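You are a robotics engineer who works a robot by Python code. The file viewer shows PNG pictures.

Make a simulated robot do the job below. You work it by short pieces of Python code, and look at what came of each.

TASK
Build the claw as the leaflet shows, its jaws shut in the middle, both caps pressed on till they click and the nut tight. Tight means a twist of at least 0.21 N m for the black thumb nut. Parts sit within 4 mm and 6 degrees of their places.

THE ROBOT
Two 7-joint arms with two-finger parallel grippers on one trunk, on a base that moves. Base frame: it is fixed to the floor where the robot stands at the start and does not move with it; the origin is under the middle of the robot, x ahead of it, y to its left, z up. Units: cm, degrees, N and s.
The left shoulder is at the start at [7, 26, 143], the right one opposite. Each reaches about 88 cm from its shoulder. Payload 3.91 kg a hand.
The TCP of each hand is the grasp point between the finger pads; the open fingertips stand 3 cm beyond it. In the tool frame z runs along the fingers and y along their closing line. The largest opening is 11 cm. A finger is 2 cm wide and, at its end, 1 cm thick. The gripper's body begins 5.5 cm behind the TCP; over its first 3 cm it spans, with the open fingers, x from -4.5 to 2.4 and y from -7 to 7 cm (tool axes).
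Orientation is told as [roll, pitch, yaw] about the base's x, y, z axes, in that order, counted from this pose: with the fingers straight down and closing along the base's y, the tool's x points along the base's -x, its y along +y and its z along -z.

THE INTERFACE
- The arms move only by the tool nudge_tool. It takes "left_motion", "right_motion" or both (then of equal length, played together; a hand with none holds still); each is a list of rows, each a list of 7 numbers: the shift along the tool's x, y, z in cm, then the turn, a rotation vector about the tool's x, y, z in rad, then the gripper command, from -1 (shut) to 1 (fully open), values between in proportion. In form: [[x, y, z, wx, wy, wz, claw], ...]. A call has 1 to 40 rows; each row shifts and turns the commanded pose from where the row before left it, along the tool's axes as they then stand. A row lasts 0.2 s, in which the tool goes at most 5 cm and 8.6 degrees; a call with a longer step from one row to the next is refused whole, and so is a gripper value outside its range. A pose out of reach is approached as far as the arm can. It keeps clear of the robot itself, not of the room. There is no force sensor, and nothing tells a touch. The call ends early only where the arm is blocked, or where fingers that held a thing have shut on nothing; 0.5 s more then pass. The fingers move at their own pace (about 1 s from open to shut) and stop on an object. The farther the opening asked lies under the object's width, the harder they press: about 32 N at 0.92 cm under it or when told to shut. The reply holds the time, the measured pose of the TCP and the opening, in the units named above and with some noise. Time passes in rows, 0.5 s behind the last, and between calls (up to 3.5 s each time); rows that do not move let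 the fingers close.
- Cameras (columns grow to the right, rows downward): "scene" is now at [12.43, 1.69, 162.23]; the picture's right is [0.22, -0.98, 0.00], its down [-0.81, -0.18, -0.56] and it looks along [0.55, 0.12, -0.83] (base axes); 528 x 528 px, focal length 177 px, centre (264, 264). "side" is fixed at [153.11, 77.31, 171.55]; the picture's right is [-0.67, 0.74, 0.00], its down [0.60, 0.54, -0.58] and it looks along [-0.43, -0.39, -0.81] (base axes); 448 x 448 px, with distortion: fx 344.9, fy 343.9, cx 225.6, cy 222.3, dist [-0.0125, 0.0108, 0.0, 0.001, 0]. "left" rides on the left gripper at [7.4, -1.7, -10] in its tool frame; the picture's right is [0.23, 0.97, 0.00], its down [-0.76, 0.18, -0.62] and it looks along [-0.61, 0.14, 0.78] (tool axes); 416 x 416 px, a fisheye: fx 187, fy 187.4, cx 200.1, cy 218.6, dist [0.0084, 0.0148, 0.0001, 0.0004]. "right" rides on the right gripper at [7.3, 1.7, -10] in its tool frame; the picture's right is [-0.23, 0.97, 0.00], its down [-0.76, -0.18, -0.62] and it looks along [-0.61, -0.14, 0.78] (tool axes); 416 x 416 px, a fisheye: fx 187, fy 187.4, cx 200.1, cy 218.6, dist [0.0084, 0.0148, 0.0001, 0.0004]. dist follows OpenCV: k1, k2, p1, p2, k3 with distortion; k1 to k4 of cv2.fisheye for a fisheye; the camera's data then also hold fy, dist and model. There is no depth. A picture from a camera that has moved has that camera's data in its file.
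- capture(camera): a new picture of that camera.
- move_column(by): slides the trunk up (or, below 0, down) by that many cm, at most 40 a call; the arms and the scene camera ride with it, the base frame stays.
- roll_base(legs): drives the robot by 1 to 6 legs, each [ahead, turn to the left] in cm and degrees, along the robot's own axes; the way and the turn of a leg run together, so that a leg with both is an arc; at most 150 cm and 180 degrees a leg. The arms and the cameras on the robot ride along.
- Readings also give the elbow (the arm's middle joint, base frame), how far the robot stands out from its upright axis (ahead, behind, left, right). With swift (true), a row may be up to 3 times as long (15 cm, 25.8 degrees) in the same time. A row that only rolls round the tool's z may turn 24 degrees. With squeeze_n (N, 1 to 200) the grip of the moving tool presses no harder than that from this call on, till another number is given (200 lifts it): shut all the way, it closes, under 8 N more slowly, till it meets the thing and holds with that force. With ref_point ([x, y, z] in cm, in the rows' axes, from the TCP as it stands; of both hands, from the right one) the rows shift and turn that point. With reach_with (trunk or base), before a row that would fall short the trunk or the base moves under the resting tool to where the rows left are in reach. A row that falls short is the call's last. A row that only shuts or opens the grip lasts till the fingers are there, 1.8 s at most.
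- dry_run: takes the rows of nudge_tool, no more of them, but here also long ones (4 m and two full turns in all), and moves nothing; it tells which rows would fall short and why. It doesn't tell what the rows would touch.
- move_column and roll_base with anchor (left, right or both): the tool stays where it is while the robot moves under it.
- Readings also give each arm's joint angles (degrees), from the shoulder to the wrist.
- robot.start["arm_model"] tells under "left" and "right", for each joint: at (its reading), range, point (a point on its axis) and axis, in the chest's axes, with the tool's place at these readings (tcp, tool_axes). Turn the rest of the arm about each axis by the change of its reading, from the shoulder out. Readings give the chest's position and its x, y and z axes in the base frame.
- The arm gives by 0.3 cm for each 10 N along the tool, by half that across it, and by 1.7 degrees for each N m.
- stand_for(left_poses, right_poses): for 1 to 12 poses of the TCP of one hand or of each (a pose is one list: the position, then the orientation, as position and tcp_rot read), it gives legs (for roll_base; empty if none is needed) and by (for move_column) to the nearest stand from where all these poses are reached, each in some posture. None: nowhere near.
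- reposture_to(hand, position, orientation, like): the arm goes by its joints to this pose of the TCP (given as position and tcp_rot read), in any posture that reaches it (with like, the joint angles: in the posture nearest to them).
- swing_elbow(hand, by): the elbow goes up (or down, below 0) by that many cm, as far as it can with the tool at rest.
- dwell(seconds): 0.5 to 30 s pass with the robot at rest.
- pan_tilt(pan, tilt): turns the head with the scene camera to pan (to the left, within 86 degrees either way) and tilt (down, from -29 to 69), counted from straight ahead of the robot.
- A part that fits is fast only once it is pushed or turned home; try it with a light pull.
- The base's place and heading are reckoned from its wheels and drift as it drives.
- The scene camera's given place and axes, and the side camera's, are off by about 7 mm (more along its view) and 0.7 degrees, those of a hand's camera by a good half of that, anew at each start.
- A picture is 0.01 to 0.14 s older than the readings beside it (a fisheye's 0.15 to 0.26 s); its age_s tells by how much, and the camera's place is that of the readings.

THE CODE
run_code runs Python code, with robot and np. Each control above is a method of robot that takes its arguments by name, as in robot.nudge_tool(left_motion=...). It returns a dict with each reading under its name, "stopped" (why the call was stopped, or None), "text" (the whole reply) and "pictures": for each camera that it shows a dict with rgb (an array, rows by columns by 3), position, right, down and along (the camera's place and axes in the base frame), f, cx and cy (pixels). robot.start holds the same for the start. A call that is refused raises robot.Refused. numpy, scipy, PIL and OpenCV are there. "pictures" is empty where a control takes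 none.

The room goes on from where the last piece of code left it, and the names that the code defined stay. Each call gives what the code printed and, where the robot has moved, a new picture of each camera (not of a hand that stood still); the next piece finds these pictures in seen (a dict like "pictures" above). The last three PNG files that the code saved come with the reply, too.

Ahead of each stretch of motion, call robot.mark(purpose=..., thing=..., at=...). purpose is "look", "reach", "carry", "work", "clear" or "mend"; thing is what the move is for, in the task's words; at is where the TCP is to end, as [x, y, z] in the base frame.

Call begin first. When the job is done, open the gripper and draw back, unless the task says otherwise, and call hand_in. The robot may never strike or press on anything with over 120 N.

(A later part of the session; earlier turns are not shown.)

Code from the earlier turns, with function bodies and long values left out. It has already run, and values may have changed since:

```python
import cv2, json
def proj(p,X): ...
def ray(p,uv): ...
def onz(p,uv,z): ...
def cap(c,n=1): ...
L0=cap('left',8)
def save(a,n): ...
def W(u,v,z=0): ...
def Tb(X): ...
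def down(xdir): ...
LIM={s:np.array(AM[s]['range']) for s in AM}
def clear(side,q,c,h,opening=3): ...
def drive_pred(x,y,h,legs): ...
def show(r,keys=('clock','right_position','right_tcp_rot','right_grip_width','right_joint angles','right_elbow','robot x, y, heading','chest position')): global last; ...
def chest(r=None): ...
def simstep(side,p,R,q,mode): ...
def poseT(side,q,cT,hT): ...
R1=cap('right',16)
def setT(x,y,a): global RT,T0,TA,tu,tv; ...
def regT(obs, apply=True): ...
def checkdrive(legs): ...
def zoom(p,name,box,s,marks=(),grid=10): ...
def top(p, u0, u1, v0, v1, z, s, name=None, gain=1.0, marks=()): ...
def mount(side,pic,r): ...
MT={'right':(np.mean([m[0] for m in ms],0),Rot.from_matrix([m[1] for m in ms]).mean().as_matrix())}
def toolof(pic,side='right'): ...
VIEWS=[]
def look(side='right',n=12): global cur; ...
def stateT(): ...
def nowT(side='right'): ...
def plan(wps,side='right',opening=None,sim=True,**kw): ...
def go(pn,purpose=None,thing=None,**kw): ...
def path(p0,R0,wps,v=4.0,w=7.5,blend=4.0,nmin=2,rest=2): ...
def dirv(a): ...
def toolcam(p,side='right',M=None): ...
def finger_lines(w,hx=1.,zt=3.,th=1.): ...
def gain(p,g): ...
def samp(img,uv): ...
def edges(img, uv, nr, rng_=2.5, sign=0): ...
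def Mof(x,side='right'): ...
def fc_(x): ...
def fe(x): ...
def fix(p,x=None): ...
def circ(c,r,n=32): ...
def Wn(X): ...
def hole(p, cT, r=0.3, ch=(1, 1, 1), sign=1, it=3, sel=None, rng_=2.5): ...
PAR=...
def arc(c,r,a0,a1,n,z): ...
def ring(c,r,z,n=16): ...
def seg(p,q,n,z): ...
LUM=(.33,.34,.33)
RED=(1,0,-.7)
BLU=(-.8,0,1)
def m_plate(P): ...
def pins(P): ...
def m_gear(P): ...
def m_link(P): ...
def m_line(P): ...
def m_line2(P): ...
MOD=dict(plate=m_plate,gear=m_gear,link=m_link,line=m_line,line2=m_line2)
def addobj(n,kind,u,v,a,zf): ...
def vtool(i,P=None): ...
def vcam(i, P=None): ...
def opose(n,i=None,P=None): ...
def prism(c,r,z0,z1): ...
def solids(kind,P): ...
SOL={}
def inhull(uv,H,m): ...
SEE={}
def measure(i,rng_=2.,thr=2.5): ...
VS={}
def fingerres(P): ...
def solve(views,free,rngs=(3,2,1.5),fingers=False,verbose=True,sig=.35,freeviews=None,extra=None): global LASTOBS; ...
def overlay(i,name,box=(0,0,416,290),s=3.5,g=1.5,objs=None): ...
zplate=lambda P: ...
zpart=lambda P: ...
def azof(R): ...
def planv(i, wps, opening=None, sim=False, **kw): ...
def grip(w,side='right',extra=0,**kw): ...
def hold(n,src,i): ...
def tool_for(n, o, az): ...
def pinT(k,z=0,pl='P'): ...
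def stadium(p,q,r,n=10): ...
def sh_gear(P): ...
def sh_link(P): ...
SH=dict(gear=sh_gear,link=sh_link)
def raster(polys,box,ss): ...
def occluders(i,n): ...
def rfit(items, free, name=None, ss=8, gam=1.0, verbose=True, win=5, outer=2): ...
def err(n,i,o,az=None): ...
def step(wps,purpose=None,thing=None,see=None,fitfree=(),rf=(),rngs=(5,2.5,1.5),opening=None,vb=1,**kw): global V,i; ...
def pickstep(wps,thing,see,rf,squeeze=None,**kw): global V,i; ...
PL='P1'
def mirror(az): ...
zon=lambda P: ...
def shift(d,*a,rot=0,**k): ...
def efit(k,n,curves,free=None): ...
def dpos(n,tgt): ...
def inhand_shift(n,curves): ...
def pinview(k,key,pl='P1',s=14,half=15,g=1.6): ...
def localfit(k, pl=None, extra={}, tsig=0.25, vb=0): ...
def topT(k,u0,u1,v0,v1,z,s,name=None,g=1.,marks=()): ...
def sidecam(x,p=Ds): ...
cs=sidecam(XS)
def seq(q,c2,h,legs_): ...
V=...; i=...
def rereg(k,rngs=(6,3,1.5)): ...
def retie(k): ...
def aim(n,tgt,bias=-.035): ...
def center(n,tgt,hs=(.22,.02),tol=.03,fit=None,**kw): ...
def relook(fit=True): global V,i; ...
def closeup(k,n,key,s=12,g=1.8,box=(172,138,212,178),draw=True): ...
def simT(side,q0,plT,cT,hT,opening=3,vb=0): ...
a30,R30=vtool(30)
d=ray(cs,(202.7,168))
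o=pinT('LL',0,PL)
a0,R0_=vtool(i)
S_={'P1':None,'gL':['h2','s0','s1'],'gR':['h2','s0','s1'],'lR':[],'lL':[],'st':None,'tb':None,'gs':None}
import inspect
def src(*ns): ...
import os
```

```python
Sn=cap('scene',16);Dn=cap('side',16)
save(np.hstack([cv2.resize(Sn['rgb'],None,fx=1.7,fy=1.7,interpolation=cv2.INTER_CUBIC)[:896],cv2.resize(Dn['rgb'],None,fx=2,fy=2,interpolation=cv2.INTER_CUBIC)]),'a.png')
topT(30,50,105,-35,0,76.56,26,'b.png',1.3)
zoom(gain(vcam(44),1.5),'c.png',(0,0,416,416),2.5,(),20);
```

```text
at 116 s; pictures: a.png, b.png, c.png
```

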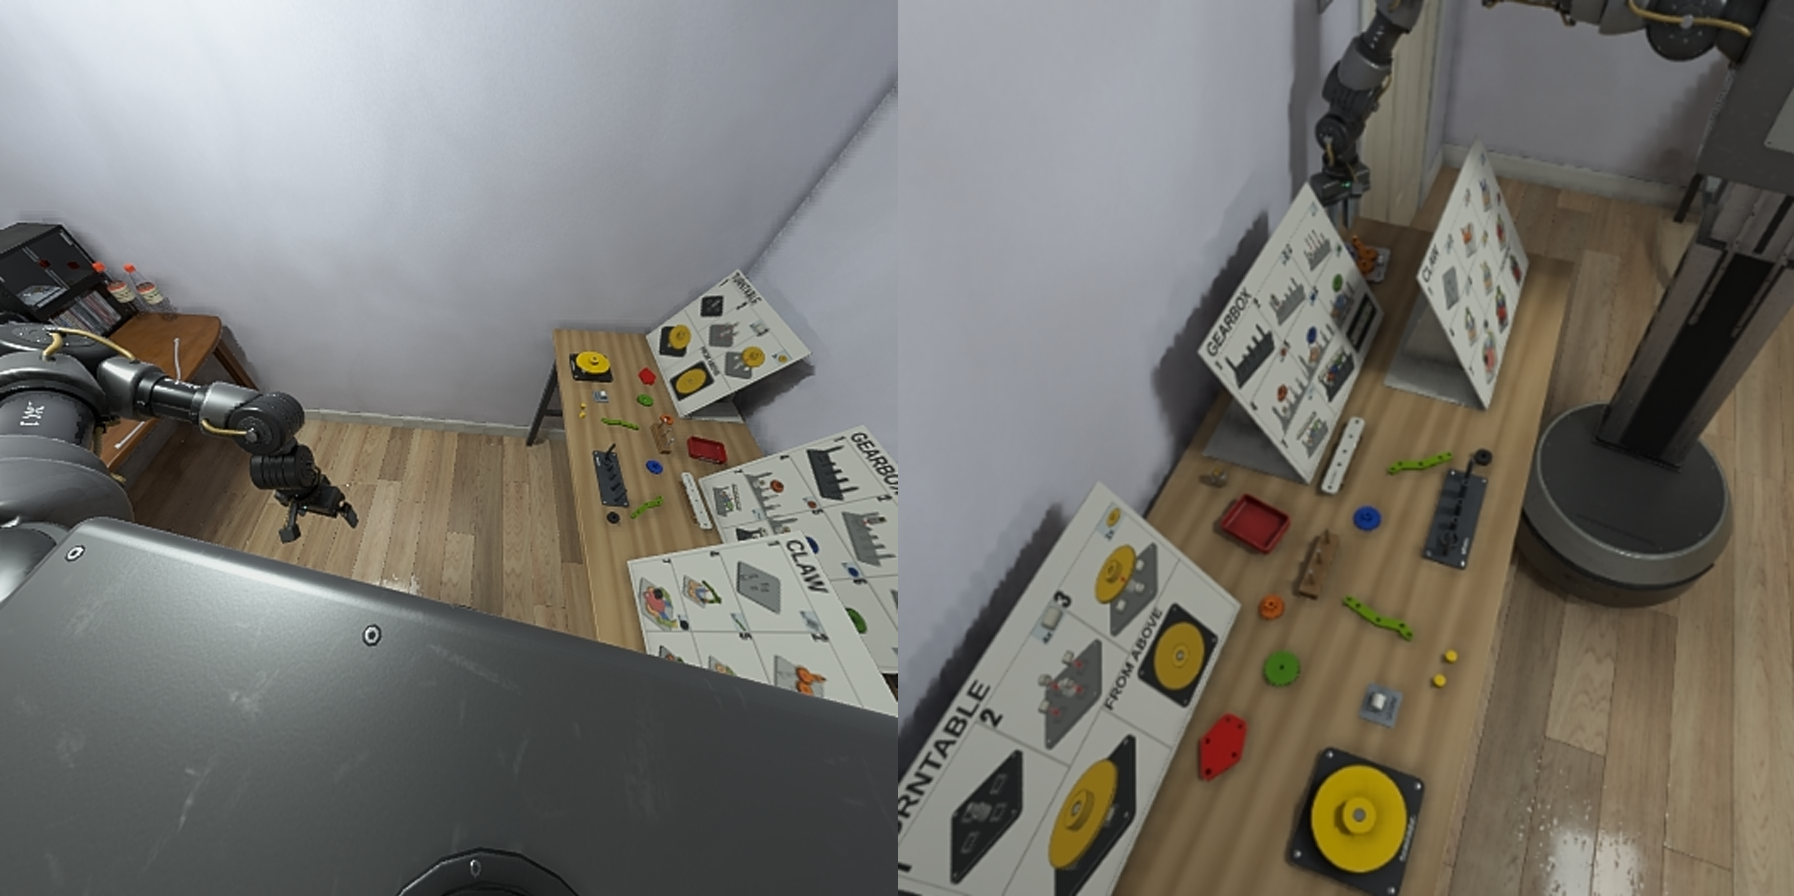

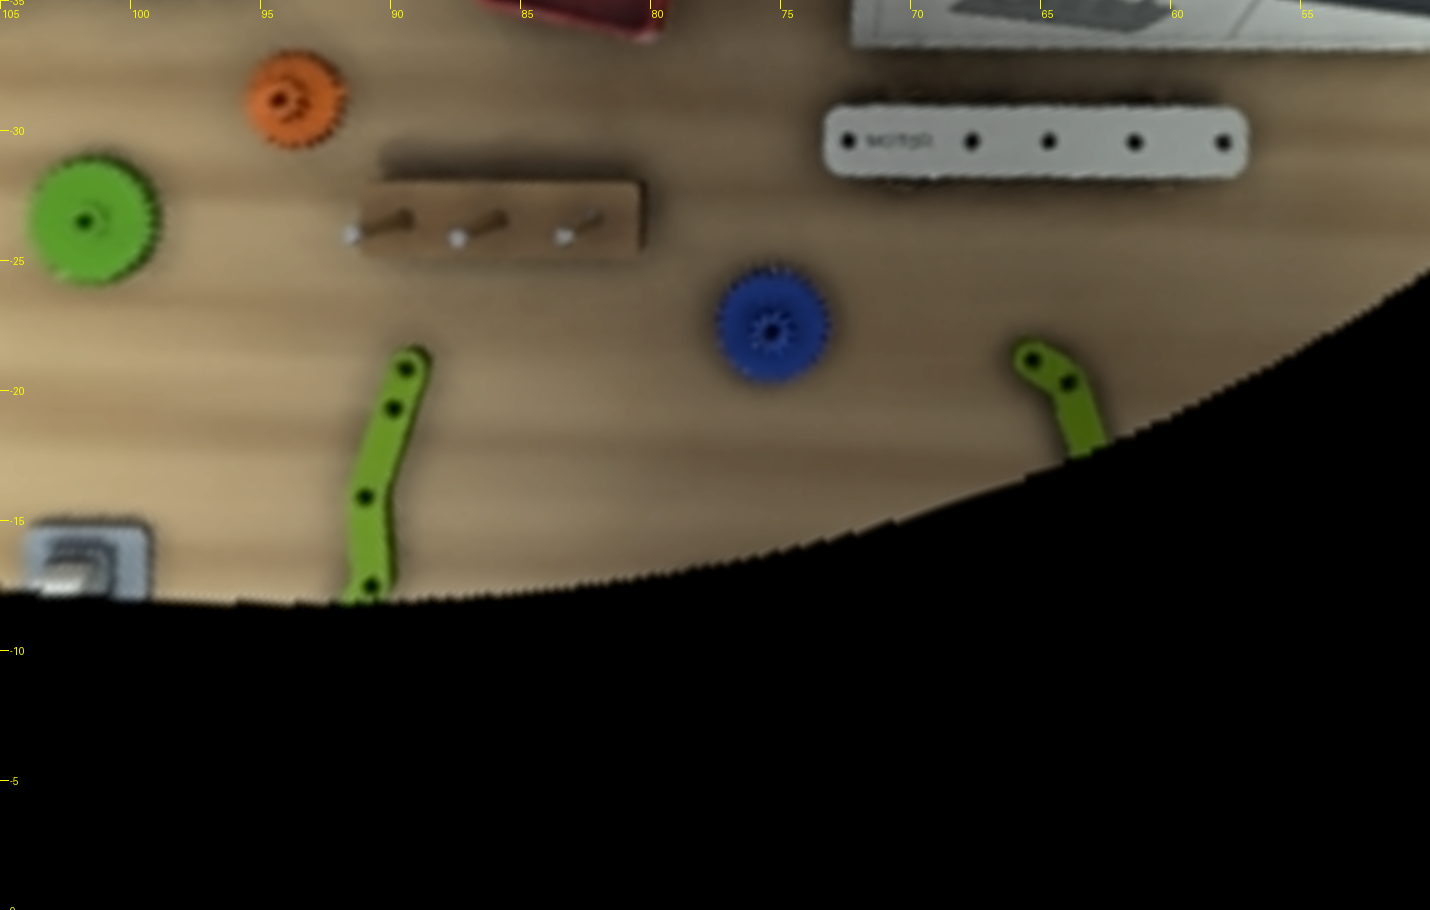

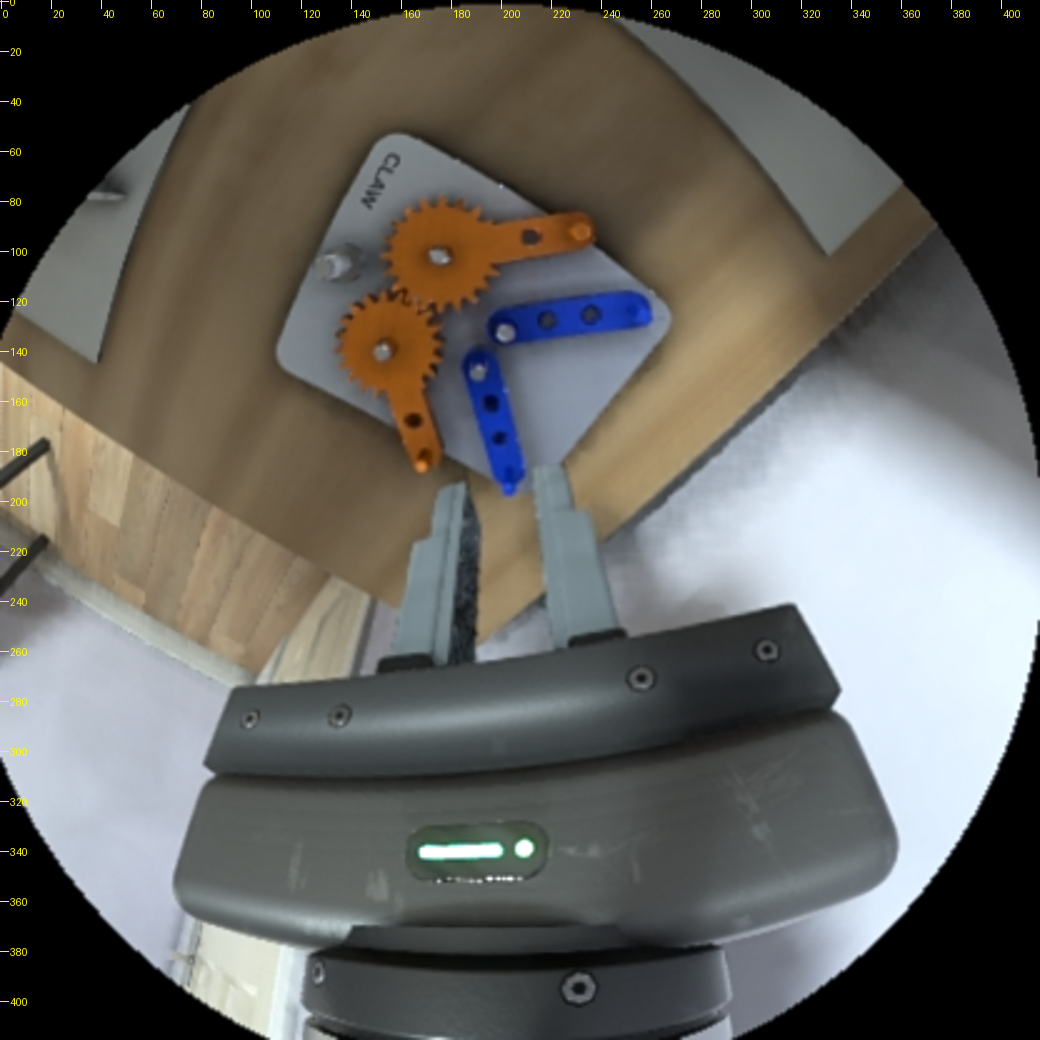

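```python
ims=[]
for n in ['S','L0','R0','S0','R1','R2','R3','V0']:
    p_=globals()[n];ims.append(cv2.resize(np.asarray(p_['rgb'],np.float32),(416,416)))
save(np.vstack([np.hstack(ims[:4]),np.hstack(ims[4:])]),'a.png')
```

```text
at 116 s; pictures: a.png
```

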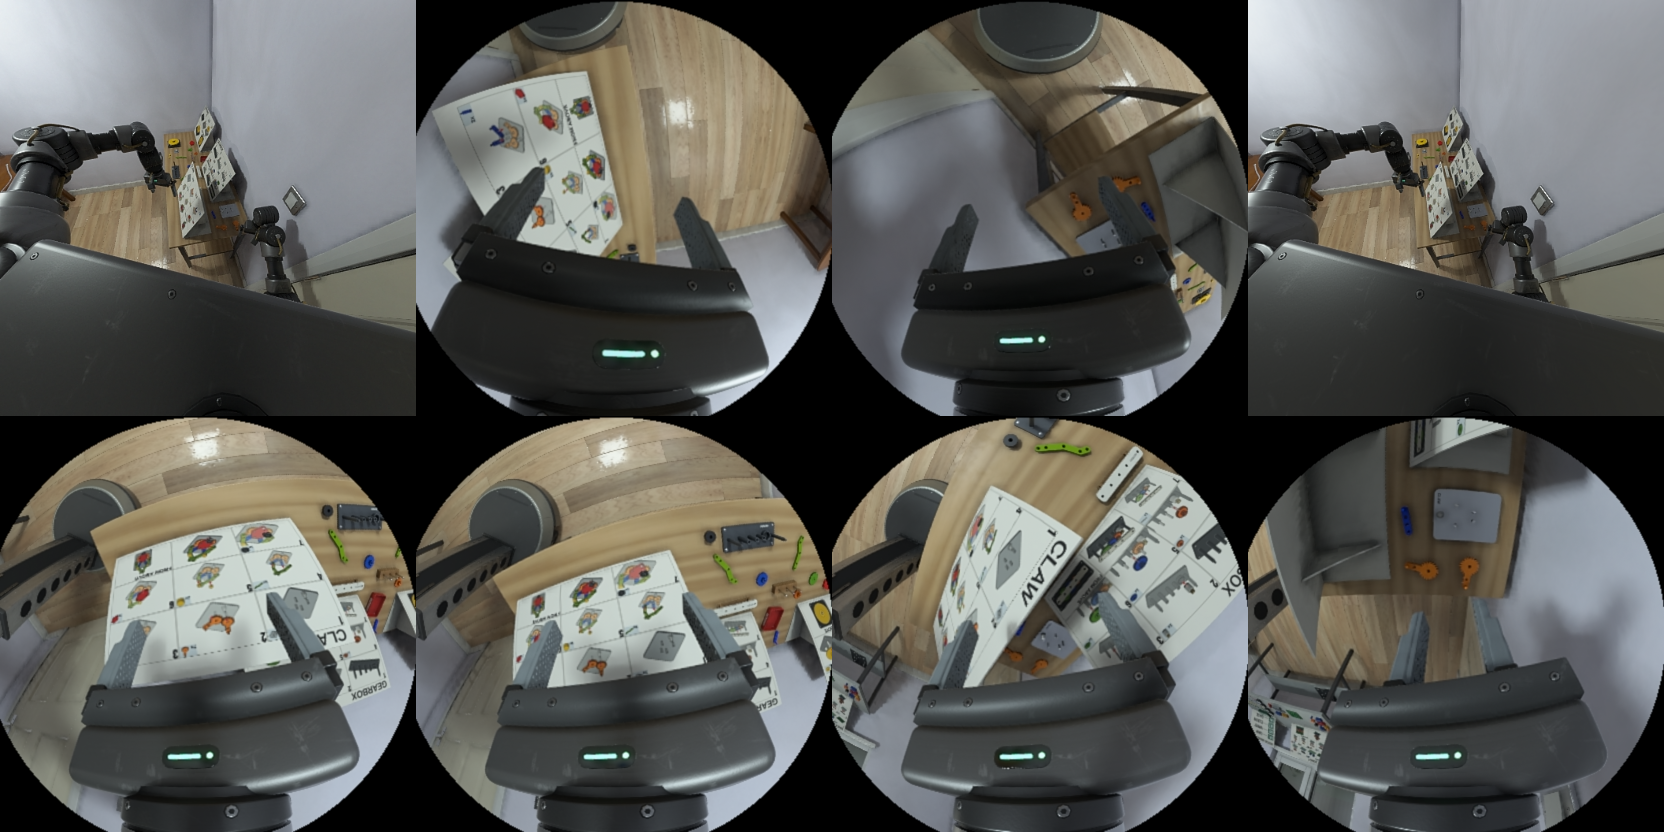

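```python
a=zoom(R1,None,(110,90,310,200),8,(),0)[::-1,::-1];save(a,'a.png')
a=zoom(L0,None,(90,70,230,260),7,(),0);save(np.rot90(a,-1),'b.png')
```

```text
at 116 s; pictures: a.png, b.png
```

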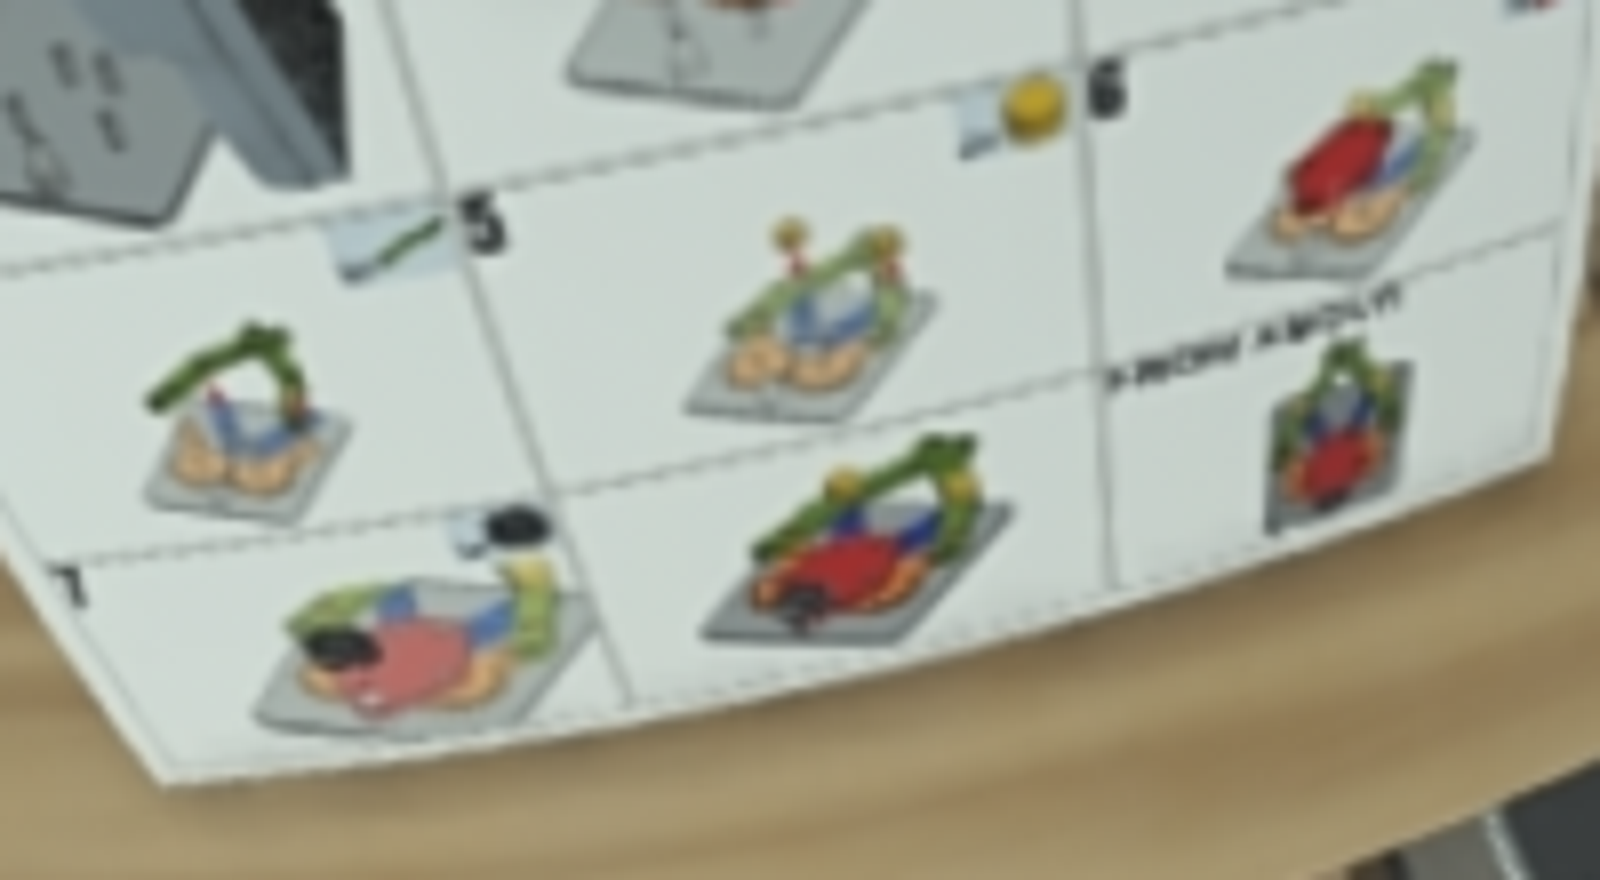

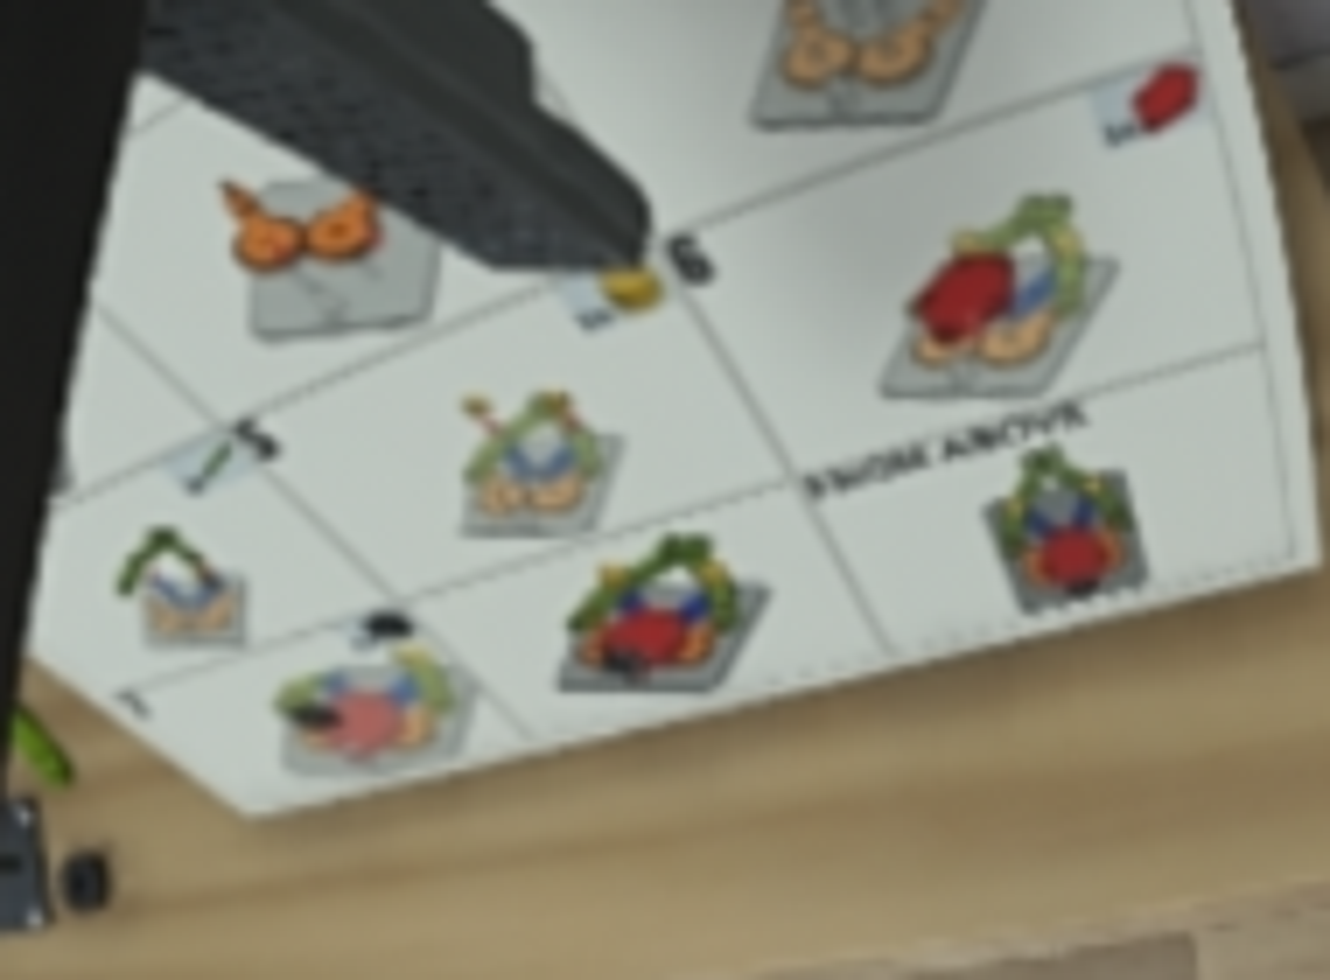

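```python
GRN=(-.5,1,-.5)
PAR.update(j1=1.6,j3=3.59,j4=3.48,jb=21.3,j5=1.6,jc=18.,wj=.72)
def jholes(P,s):
    h3=np.array([P['j3'],0.]);h4=h3+P['j4']*dirv(s*P['jb'])[:2];h5=h4+P['j5']*dirv(-s*P['jc'])[:2]
    return [np.array([-P['j1'],0.]),np.zeros(2),h3,h4,h5]
def m_jaw(P,s):
    H=jholes(P,s);C={'h%d'%(k+1):(*ring(h,P['rh'],0),GRN,1) for k,h in enumerate(H)};w=P['wj']
    for nm,(a,b),n in[('a',(H[0],H[2]),16),('b',(H[2],H[3]),10),('c',(H[3],H[4]),5)]:
        t=(b-a)/np.linalg.norm(b-a);nr=np.array([t[1],-t[0]]);a=a+.3*t;b=b-.3*t
        C[nm+'0']=(*seg(a+w*nr,b+w*nr,n,0),GRN,-1);C[nm+'1']=(*seg(b-w*nr,a-w*nr,n,0),GRN,-1)
    C['e']=(*arc(H[0],w,100,260,9,0),GRN,-1);C['f']=(*arc(H[4],w,-s*P['jc']-80,-s*P['jc']+80,9,0),GRN,-1)
    return C
def sh_jaw(P,s):
    H=jholes(P,s);return dict(polys=[stadium(H[0],H[2],P['wj']),stadium(H[2],H[3],P['wj']),stadium(H[3],H[4],P['wj'])],th=P['tg'],mask=[prism(h,.36,0,0) for h in H],holes=[])
def so_jaw(P,s):
    H=jholes(P,s);return [np.vstack([prism(H[a],.72,-P['tg'],0),prism(H[b],.72,-P['tg'],0)]) for a,b in[(0,2),(2,3),(3,4)]]
for nm,s in[('jawL',1),('jawR',-1)]:
    MOD[nm]=lambda P,s=s:m_jaw(P,s);SH[nm]=lambda P,s=s:sh_jaw(P,s);SOL[nm]=lambda P,s=s:so_jaw(P,s)
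addobj('jA','jawL',89.88,-19.28,72.3,zpart)
print(SEE[30]);SEE[30]['jA']=[]
rfit([(30,'jA')],['jA'],'a.png')
c0_,h0_=stateT();q0_=np.array(last['right_joint angles']);print(c0_,h0_)
for d in (35,42,50,56):
    x,y,h=drive_pred(c0_[0],c0_[1],h0_,[[d,0]]);c2=np.array([x,y,c0_[2]]);print('--- drive',d,c2)
    q=seq(q0_,c0_,h0_,[('up',[((17,-40,94),20),((26,-32,101.5),-20)])])
    q=seq(q,c2,h,[('pre',[((78,-25,98),-60),((90.8,-14,86),-86),((90.85,-13.9,79),-86)]),('back',[((90.8,-14,86),-86),((78,-25,98),-120),(np.array([26,-32,101.5])+c2-c0_,-160)])])
    q=seq(q,c0_,h0_,[('down',[((17,-42,94),-200),((14.6,-49.3,83),-225.3)])])
```

```text
{'l2': []}
rfit jA_u=89.863 jA_v=-19.260 jA_a=72.171 rms 4.01
[ 13.32  30.32 130.92] -7.005273860279424
--- drive 35 [ 48.06  26.06 130.92]
up sim 12 [ 19. 116. -61. 124. -44.   1. -61.] el [ 10. -31. 145.] {'claw': 4.7, 'gear': 5.7, 'turn': 61.4, 'wall': 5.5} lim 20 
pre sim 16 [  64.   43. -101.   86.  -60.  -16.   30.] el [ 75. -27. 117.] {'claw': 14.2, 'gear': 6.6, 'turn': 15.8, 'wall': 12.6} lim 1 
back sim 16 [ 71. 110. -86. 123. -75.  -2.  76.] el [ 38. -36. 134.] {'claw': 12.4, 'gear': 6.0, 'turn': 16.6, 'wall': 12.5} lim 2 
down sim 11 [  63.   92. -138.   68.  -17.   22.  120.] el [ 12. -34. 129.] {'claw': 4.9, 'gear': 8.0, 'turn': 66.8, 'wall': 2.4} lim 6 
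--- drive 42 [ 55.01  25.2  130.92]
up sim 12 [ 19. 116. -61. 124. -44.   1. -61.] el [ 10. -31. 145.] {'claw': 4.7, 'gear': 5.7, 'turn': 61.4, 'wall': 5.5} lim 20 
pre sim 15 [ 57.  49. -95. 100. -62. -26.  34.] el [ 78. -31. 116.] {'claw': 20.0, 'gear': 6.1, 'turn': 15.8, 'wall': 11.7} lim 1 
back sim 15 [ 68. 110. -84. 123. -73.  -2.  76.] el [ 45. -37. 135.] {'claw': 17.5, 'gear': 5.3, 'turn': 16.6, 'wall': 11.7} lim 5 
down sim 11 [  62.   92. -137.   68.  -16.   22.  120.] el [ 12. -34. 129.] {'claw': 4.9, 'gear': 8.0, 'turn': 66.8, 'wall': 2.4} lim 7 
--- drive 50 [ 62.95  24.23 130.92]
up sim 12 [ 19. 116. -61. 124. -44.   1. -61.] el [ 10. -31. 145.] {'claw': 4.7, 'gear': 5.7, 'turn': 61.4, 'wall': 5.5} lim 20 
pre sim 15 [ 48.  55. -91. 113. -64. -35.  38.] el [ 81. -34. 115.] {'claw': 24.1, 'gear': 6.2, 'turn': 14.6, 'wall': 10.9} lim 1 
back sim 15 [ 66. 110. -83. 123. -72.  -2.  76.] el [ 53. -38. 135.] {'claw': 22.5, 'gear': 5.6, 'turn': 16.6, 'wall': 10.8} lim 0 
down sim 11 [  62.   92. -136.   68.  -16.   22.  120.] el [ 12. -34. 129.] {'claw': 4.9, 'gear': 8.0, 'turn': 66.8, 'wall': 2.4} lim 9 
--- drive 56 [ 68.91  23.49 130.92]
up sim 12 [ 19. 116. -61. 124. -44.   1. -61.] el [ 10. -31. 145.] {'claw': 4.7, 'gear': 5.7, 'turn': 61.4, 'wall': 5.5} lim 20 
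pre sim 15 [ -19.   18.  -12.  121.   56. -105. -139.] el [ 63. -13.  96.] {'claw': 9.2, 'gear': 4.8, 'turn': 10.8, 'wall': 10.3} lim 0 ERR
back sim 15 [ 131.  128. -147.  143.   84. -115.  -78.] el [ 54. -32. 115.] {'claw': 4.1, 'gear': 8.8, 'turn': 10.7, 'wall': 10.0} lim 0 ERR
down sim 12 [170. 134. -94.  43. -84. -77.  35.] el [ 10. -25. 107.] {'claw': -4.9, 'gear': 5.5, 'turn': 67.7, 'wall': 1.7} lim 0 ERR
at 116 s; pictures: a.png
```

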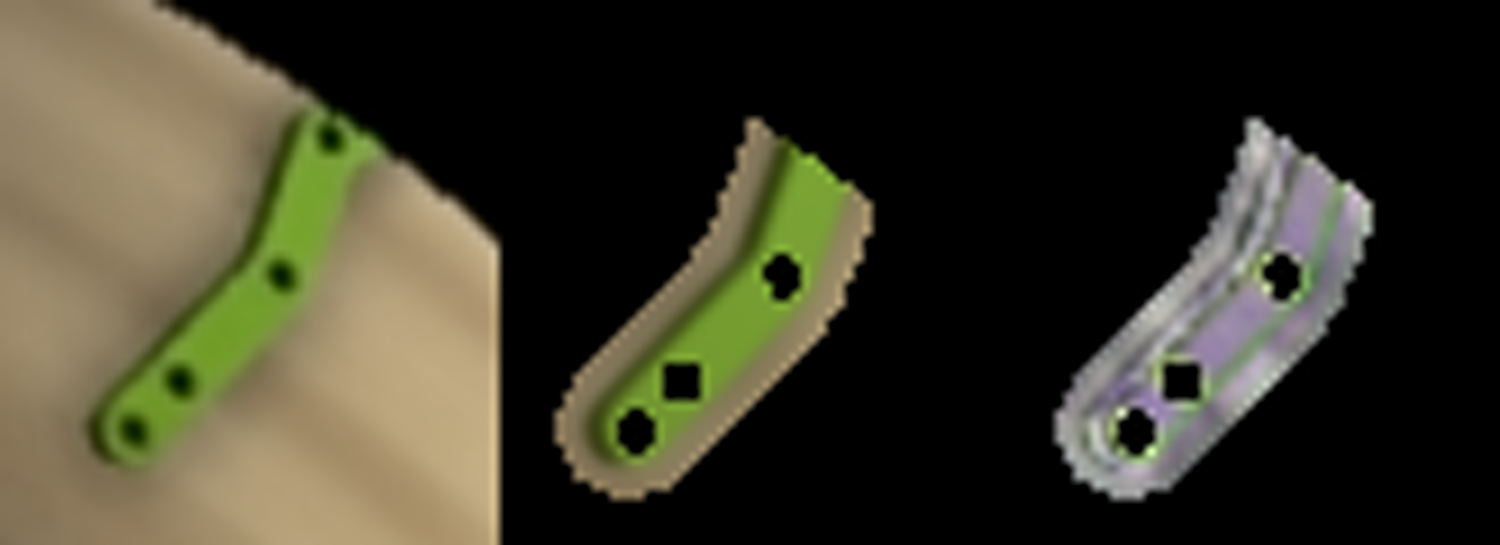

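```python
print(LIM['right'].T)
for k in (28,29,30,31,32,33,34,44): print(k,vtool(k)[0].round(0),VIEWS[k]['read']['right_joint angles'],VIEWS[k]['read']['chest position'],VIEWS[k]['read']['clock'])
d=40
x,y,h=drive_pred(c0_[0],c0_[1],h0_,[[d,0]]);c2=np.array([x,y,c0_[2]])
q=seq(q0_,c0_,h0_,[('up',[((17,-40,94),20),((26,-32,101.5),-20)])])
p_,R_=poseT('right',q,c2,h)
q=simT('right',q,path(p_,R_,[((78,-25,98),down(-60)),((90.8,-14,86),down(-86)),((90.85,-13.9,79),down(-86))],v=3.5,blend=3,rest=0),c2,h,vb=1)
```

```text
[[ -66.  -23. -147.    2.  -84. -115. -172.]
 [ 170.  147.  147.  144.   84.  115.  172.]]
28 [ 21. -46.  80.] [23.3, 89.6, -107.2, 71.5, -5.8, 18.1, 129.1] [30.92, 64.49, 130.77] 78.5
29 [ 27. -31. 101.] [29.5, 118.3, -74.7, 123.8, -42.9, -0.1, 150.7] [30.82, 64.62, 131.0] 82.2
30 [ 76. -39. 101.] [29.5, 118.3, -74.6, 123.8, -42.9, 0.0, 150.7] [84.46, 81.84, 130.92] 86.2
31 [ 87. -50.  82.] [27.1, 80.9, -66.9, 70.9, -50.1, 4.0, 158.8] [84.3, 81.74, 130.93] 88.8
32 [ 87. -51.  79.] [26.1, 76.5, -67.6, 64.3, -48.1, 5.3, 155.0] [84.29, 81.75, 130.93] 91.0
33 [ 22. -32. 101.] [21.5, 120.1, -72.9, 126.3, -35.7, -1.1, -50.5] [31.47, 65.03, 130.93] 100.7
34 [ 13. -47.  82.] [9.5, 92.7, -92.8, 75.0, -6.9, 17.4, -151.2] [31.99, 65.03, 130.97] 104.3
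44 [ 14. -47.  85.] [9.7, 95.8, -90.6, 77.1, -9.4, 18.6, -151.8] [31.88, 65.05, 130.92] 115.9
up sim 12 [ 19. 116. -61. 124. -44.   1. -61.] el [ 10. -31. 145.] {'claw': 4.7, 'gear': 5.7, 'turn': 61.4, 'wall': 5.5} lim 20 
     [ 67. -36. 101.] -24 [ 18. 114. -58. 125. -46.  -0. -55.] [ 50. -36. 144.] 6.3 0.0
     [ 69. -34. 101.] -31 [ 16. 110. -51. 127. -52.  -3. -42.] [ 51. -37. 142.] 7.9 0.0
     [ 71. -31. 100.] -39 [ 14. 105. -43. 129. -59.  -6. -28.] [ 53. -38. 139.] 9.5 0.0
     [ 74. -29.  99.] -46 [ 12.  97. -33. 130. -70.  -8. -15.] [ 54. -39. 134.] 11.2 0.0
     [ 76. -27.  99.] -53 [ 29.  86. -40. 131. -84. -10.  -2.] [ 56. -39. 128.] 12.0 0.0
     [ 78. -25.  98.] -60 [ 60.  82. -73. 130. -83. -11.  10.] [ 60. -39. 127.] 12.2 0.0
     [ 80. -23.  96.] -65 [ 64.  76. -79. 128. -82. -14.  18.] [ 63. -38. 126.] 12.8 0.0
     [ 83. -21.  94.] -69 [ 67.  71. -86. 125. -79. -16.  24.] [ 67. -37. 125.] 13.6 0.0
     [ 85. -19.  92.] -73 [ 69.  66. -91. 121. -77. -18.  30.] [ 70. -36. 124.] 14.8 0.0
     [ 87. -17.  90.] -78 [ 69.  60. -94. 116. -74. -19.  35.] [ 73. -35. 123.] 16.3 0.0
     [ 89. -16.  88.] -82 [ 68.  55. -95. 111. -73. -20.  39.] [ 75. -33. 122.] 18.0 0.0
     [ 90. -14.  85.] -86 [ 66.  52. -95. 106. -70. -21.  41.] [ 77. -32. 120.] 18.3 0.0
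     [ 91. -14.  82.] -86 [ 63.  49. -96. 101. -66. -22.  37.] [ 77. -31. 118.] 17.3 0.0
     [ 91. -14.  80.] -86 [ 60.  48. -97.  98. -63. -23.  34.] [ 77. -30. 117.] 16.2 0.0
     [ 91. -14.  79.] -86 [ 59.  48. -97.  96. -62. -23.  33.] [ 77. -30. 116.] 15.8 0.0
 sim 15 [ 59.  48. -97.  96. -62. -23.  33.] el [ 77. -30. 116.] {'claw': 18.3, 'gear': 6.3, 'turn': 15.8, 'wall': 12.0} lim 0
at 116 s; pictures: none, as the robot has not moved
```

```python
for z in (45,60,75): print(z,Tb(onz(Sn,(130,188),z)),Tb(onz(Sn,(75,270),z)))
for d,a in ((38,22),(36,27),(42,22)):
    x,y,h=drive_pred(c0_[0],c0_[1],h0_,[[d,a]]);c2=np.array([x,y,c0_[2]]);print('--- drive',d,a,c2,h)
    q=seq(q0_,c0_,h0_,[('up',[((17,-41,94),15),((24,-34,102),-25)])]);qu=q.copy()
    for f in np.linspace(0,1,7):
        x,y,hh=drive_pred(c0_[0],c0_[1],h0_,[[d*f,a*f]]);cc=np.array([x,y,c0_[2]]);print('  ',poseT('right',q,cc,hh)[0],clear('right',q,cc,hh)[0])
    pe,Re=poseT('right',q,c2,h)
    q=seq(q,c2,h,[('pre',[((90.8,-14,86),-86),((90.85,-13.9,79),-86)]),('back',[((90.8,-14,84),-86),(pe,-140)])])
    q=seq(q,c0_,h0_,[('down',[((17,-42,94),-200),((14.6,-49.3,83),-225.3)])])
```

```text
45 [176.07 181.66  45.  ] [ 78.78 168.91  45.  ]
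60 [154.63 160.1   60.  ] [ 71.22 149.16  60.  ]
75 [133.2  138.54  75.  ] [ 63.67 129.42  75.  ]
--- drive 38 22 [ 51.    32.95 130.92] 14.994726139720592
up sim 12 [ 21. 119. -66. 121. -41.   4. -61.] el [  9. -30. 146.] {'claw': 6.2, 'gear': 5.1, 'turn': 63.0, 'wall': 5.3} lim 23 
   [ 24. -34. 102.] {'claw': np.float64(6.4), 'gear': np.float64(10.3), 'turn': np.float64(63.0), 'wall': np.float64(15.6)}
   [ 34.4  -33.76 102.  ] {'claw': np.float64(6.3), 'gear': np.float64(8.4), 'turn': np.float64(53.0), 'wall': np.float64(16.4)}
   [ 44.76 -32.85 102.  ] {'claw': np.float64(5.9), 'gear': np.float64(9.2), 'turn': np.float64(43.5), 'wall': np.float64(17.8)}
   [ 55.04 -31.28 102.  ] {'claw': np.float64(7.6), 'gear': np.float64(10.6), 'turn': np.float64(34.3), 'wall': np.float64(19.9)}
   [ 65.2  -29.06 102.  ] {'claw': np.float64(14.5), 'gear': np.float64(12.5), 'turn': np.float64(26.9), 'wall': np.float64(21.9)}
   [ 75.2  -26.19 102.  ] {'claw': np.float64(23.6), 'gear': np.float64(15.3), 'turn': np.float64(23.1), 'wall': np.float64(23.7)}
   [ 84.99 -22.69 102.  ] {'claw': np.float64(33.0), 'gear': np.float64(21.6), 'turn': np.float64(22.0), 'wall': np.float64(26.2)}
pre sim 15 [ 17.  80. -65. 100. -45. -17.  21.] el [ 78. -25. 122.] {'claw': 29.0, 'gear': 20.3, 'turn': 15.8, 'wall': 24.3} lim 23 
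back sim 11 [ 23. 118. -67. 121. -43.   4.  76.] el [ 69. -25. 145.] {'claw': 28.1, 'gear': 20.3, 'turn': 16.6, 'wall': 24.3} lim 23 
down sim 11 [  29.   92. -107.   68.  -13.   23.  123.] el [ 13. -34. 129.] {'claw': 6.4, 'gear': 8.3, 'turn': 68.3, 'wall': 2.4} lim 25 
--- drive 36 27 [ 48.76  34.36 130.92] 19.994726139720548
up sim 12 [ 21. 119. -66. 121. -41.   4. -61.] el [  9. -30. 146.] {'claw': 6.2, 'gear': 5.1, 'turn': 63.0, 'wall': 5.3} lim 23 
   [ 24. -34. 102.] {'claw': np.float64(6.4), 'gear': np.float64(10.3), 'turn': np.float64(63.0), 'wall': np.float64(15.6)}
   [ 34.99 -33.46 102.  ] {'claw': np.float64(6.1), 'gear': np.float64(8.7), 'turn': np.float64(52.5), 'wall': np.float64(16.8)}
   [ 45.91 -32.06 102.  ] {'claw': np.float64(5.2), 'gear': np.float64(9.9), 'turn': np.float64(42.6), 'wall': np.float64(18.9)}
   [ 56.68 -29.81 102.  ] {'claw': np.float64(7.8), 'gear': np.float64(11.8), 'turn': np.float64(33.4), 'wall': np.float64(21.4)}
   [ 67.24 -26.72 102.  ] {'claw': np.float64(16.0), 'gear': np.float64(14.5), 'turn': np.float64(27.0), 'wall': np.float64(23.3)}
   [ 77.53 -22.81 102.  ] {'claw': np.float64(25.7), 'gear': np.float64(18.5), 'turn': np.float64(25.4), 'wall': np.float64(25.9)}
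   [ 87.48 -18.11 102.  ] {'claw': np.float64(35.8), 'gear': np.float64(26.3), 'turn': np.float64(25.0), 'wall': np.float64(29.4)}
pre sim 16 [ 19.  84. -74.  97. -35. -11.  22.] el [ 80. -22. 125.] {'claw': 32.0, 'gear': 20.3, 'turn': 15.8, 'wall': 27.8} lim 23 
back sim 11 [ 27. 117. -68. 121. -46.   4.  80.] el [ 71. -23. 145.] {'claw': 30.5, 'gear': 20.8, 'turn': 16.6, 'wall': 27.7} lim 23 
down sim 10 [  33.   92. -110.   68.  -13.   22.  122.] el [ 13. -34. 129.] {'claw': 6.4, 'gear': 8.5, 'turn': 68.3, 'wall': 2.4} lim 25 
--- drive 42 22 [ 54.96  33.23 130.92] 14.994726139720592
up sim 12 [ 21. 119. -66. 121. -41.   4. -61.] el [  9. -30. 146.] {'claw': 6.2, 'gear': 5.1, 'turn': 63.0, 'wall': 5.3} lim 23 
   [ 24. -34. 102.] {'claw': np.float64(6.4), 'gear': np.float64(10.3), 'turn': np.float64(63.0), 'wall': np.float64(15.6)}
   [ 35.06 -33.82 102.  ] {'claw': np.float64(6.3), 'gear': np.float64(8.4), 'turn': np.float64(52.3), 'wall': np.float64(16.3)}
   [ 46.09 -32.93 102.  ] {'claw': np.float64(5.9), 'gear': np.float64(9.1), 'turn': np.float64(42.2), 'wall': np.float64(17.7)}
   [ 57.04 -31.33 102.  ] {'claw': np.float64(8.7), 'gear': np.float64(10.5), 'turn': np.float64(32.5), 'wall': np.float64(19.9)}
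   [ 67.86 -29.04 102.  ] {'claw': np.float64(17.0), 'gear': np.float64(12.5), 'turn': np.float64(25.0), 'wall': np.float64(21.9)}
   [ 78.52 -26.06 102.  ] {'claw': np.float64(26.8), 'gear': np.float64(16.1), 'turn': np.float64(22.0), 'wall': np.float64(23.8)}
   [ 88.96 -22.41 102.  ] {'claw': np.float64(36.9), 'gear': np.float64(24.1), 'turn': np.float64(21.0), 'wall': np.float64(26.5)}
pre sim 15 [ 17.  83. -73. 105. -37. -19.  22.] el [ 81. -25. 124.] {'claw': 32.4, 'gear': 20.3, 'turn': 15.8, 'wall': 24.5} lim 23 
back sim 11 [ 25. 118. -68. 121. -44.   4.  76.] el [ 72. -25. 145.] {'claw': 31.9, 'gear': 20.8, 'turn': 16.6, 'wall': 24.4} lim 23 
down sim 11 [  31.   92. -109.   68.  -13.   22.  123.] el [ 13. -34. 129.] {'claw': 6.4, 'gear': 8.3, 'turn': 68.3, 'wall': 2.4} lim 25
at 116 s; pictures: none, as the robot has not moved
```

```python
pn=planv(i,[((17,-41,94),15),((24,-34,102),-28)],opening=2.8,sim=True,rest=0)
go(pn,'reach','green jaw (left)')
LEGS=[[39,24]];at=checkdrive(LEGS)
```

```text
sim 13 [ 21. 119. -67. 121. -41.   4. -58.] el [  8. -30. 146.] {'claw': 6.2, 'gear': 5.1, 'turn': 63.1, 'wall': 5.5} lim 23 
clock 119.0 
right_position [69.21, 11.22, 102.04] ('T', array([ 24.01, -34.31, 102.04]))
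right_grip_width 2.79 
right_joint angles [23.7, 118.1, -67.1, 119.8, -43.5, 5.1, -58.8] 
right_elbow [52.66, 7.93, 145.36] ('T', array([  7.64, -30.19, 145.36]))
chest position [31.76, 64.98, 130.85] ('T', array([ 13.18,  30.31, 130.85]))
target [ 24. -34. 102.]
[22.91 29.63 -1.01] leg 40.1 colv 19.8 R [ 40.3 -33.6 102.1] {'claw': 6.3, 'gear': 8.7, 'turn': 47.4, 'wall': 16.4} L [54. 63. 90.] 66.1
[32.65 29.97  4.99] leg 45.9 colv 18.2 R [ 56.5 -31.1 102.1] {'claw': 8.4, 'gear': 10.9, 'turn': 33.1, 'wall': 19.7} L [60. 66. 90.] 70.1
[42.3  31.33 10.99] leg 53.5 colv 17.5 R [ 72.4 -26.9 102.1] {'claw': 21.0, 'gear': 14.5, 'turn': 23.5, 'wall': 23.1} L [65. 70. 90.] 75.3
[51.75 33.68 16.99] leg 62.2 colv 18.0 R [ 87.8 -21.1 102.1] {'claw': 35.8, 'gear': 24.4, 'turn': 22.5, 'wall': 27.2} L [71. 75. 90.] 81.0
at 119 s; pictures: scene, right, side
```

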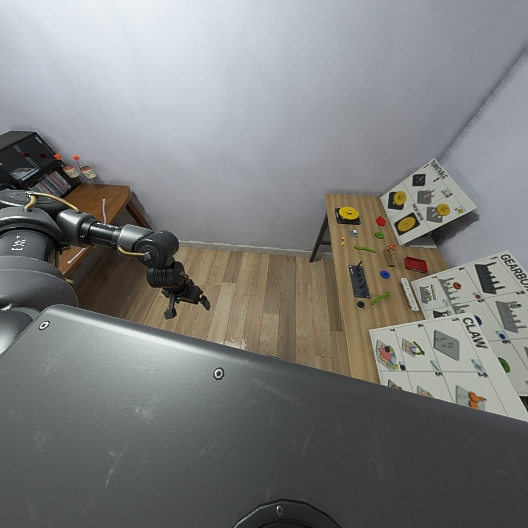

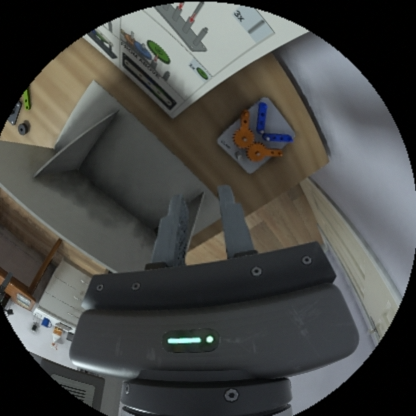

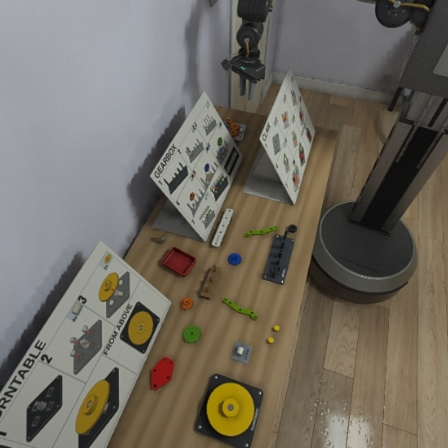

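```python
def drive(legs,purpose,thing,at):
    robot.mark(purpose=purpose,thing=thing,at=np.round(at,1).tolist());r=robot.roll_base(legs=legs);show(r,('clock','right_position','right_grip_width','robot x, y, heading','chest position'));print(stateT());return r
def newview(see,side='right'):
    global i,V
    V=look(side,16);i=len(VIEWS)-1;SEE[i]=dict(see);VS[i]=(.12,.12,.1,.3,.3,.3)
drive(LEGS,'reach','green jaw (left)',at)
newview({'jA':[]})
topT(i,55,125,-45,0,76.56,21,'a.png',1.3,marks=[opose('jA')[0]]);
```

```text
clock 122.1 
right_position [121.1, 50.34, 102.0] ('T', array([ 87.65, -21.17, 102.  ]))
right_grip_width 2.79 
robot x, y, heading [65.02, 84.16, 42.2] 
chest position [65.12, 84.28, 130.99] ('T', array([ 51.6 ,  33.47, 130.99]))
(array([ 51.6 ,  33.47, 130.99]), np.float64(17.044916401135488))
view 45 tool T [ 87.67 -21.1  102.01] tilt/az [-0.18  0.27] -4.14 mount [ 7.34  1.66 -9.98]
at 122 s; pictures: scene, right, left, side, a.png
```

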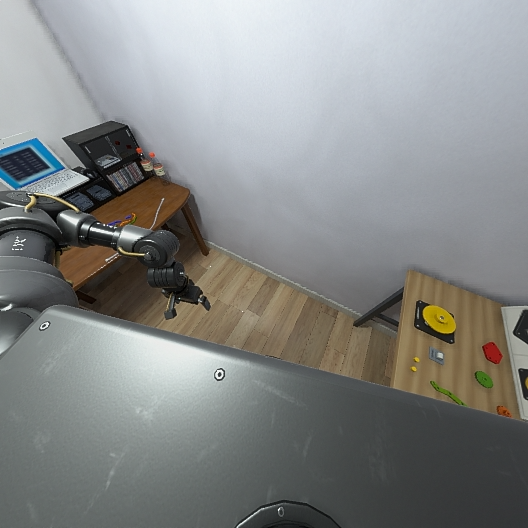

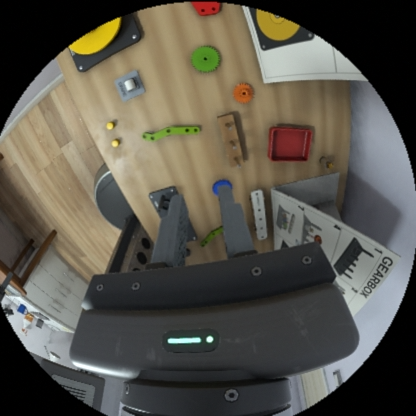

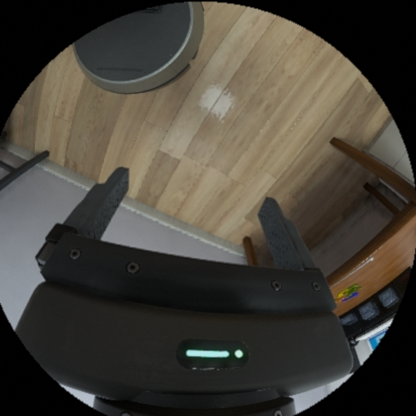

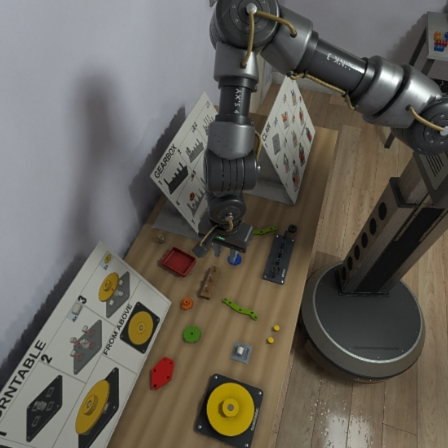

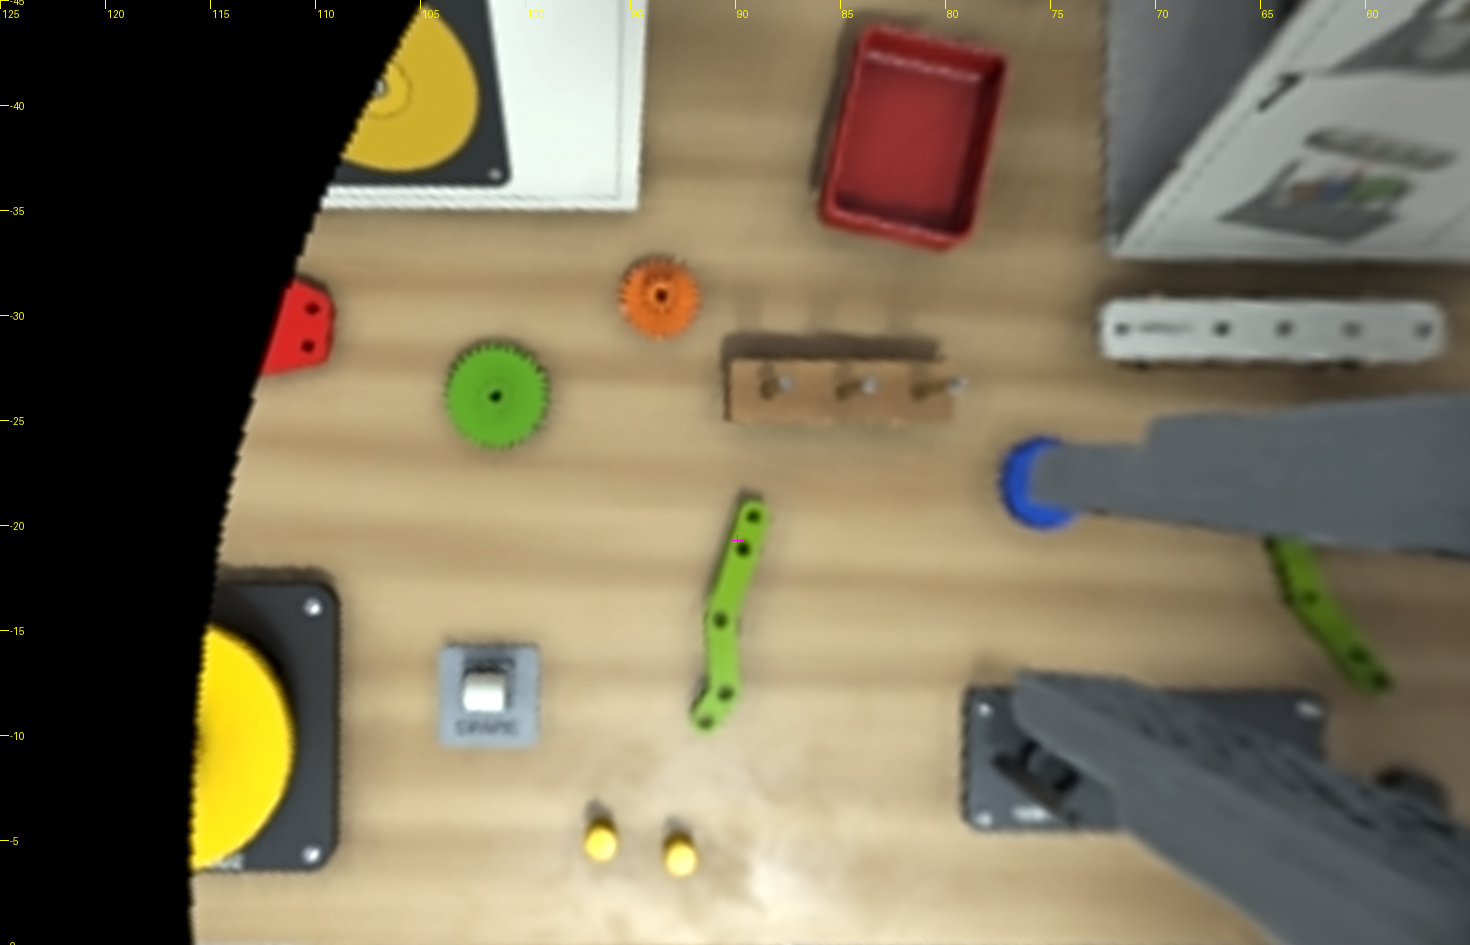

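```python
addobj('jA1','jawL',89.6,-18.88,72.3,zpart);SEE[i]={'jA1':[]}
rfit([(i,'jA1')],['jA1'])
rfit([(i,'jA1')],['jA1','j1','j4','j5','wj'],'a.png')
def jgrasp(n,s,d=2.05,z=79.05):
    o,R=opose(n);H=jholes(PAR,s);p=o+R@np.r_[H[2]+d*dirv(s*PAR['jb'])[:2],0];p[2]=z;return p,PAR[n+'_a']+s*PAR['jb']-180
print(jgrasp('jA1',1))
overlay(i,'b.png',(130,110,220,160),16,1.2);
```

```text
rfit jA1_u=89.585 jA1_v=-19.039 jA1_a=72.637 rms 6.39
rfit jA1_u=89.656 jA1_v=-18.960 jA1_a=72.716 j1=2.004 j4=3.437 j5=1.514 wj=0.670 rms 6.75
(array([ 90.58, -13.49,  79.05]), -85.98400644241353)
at 122 s; pictures: a.png, b.png
```

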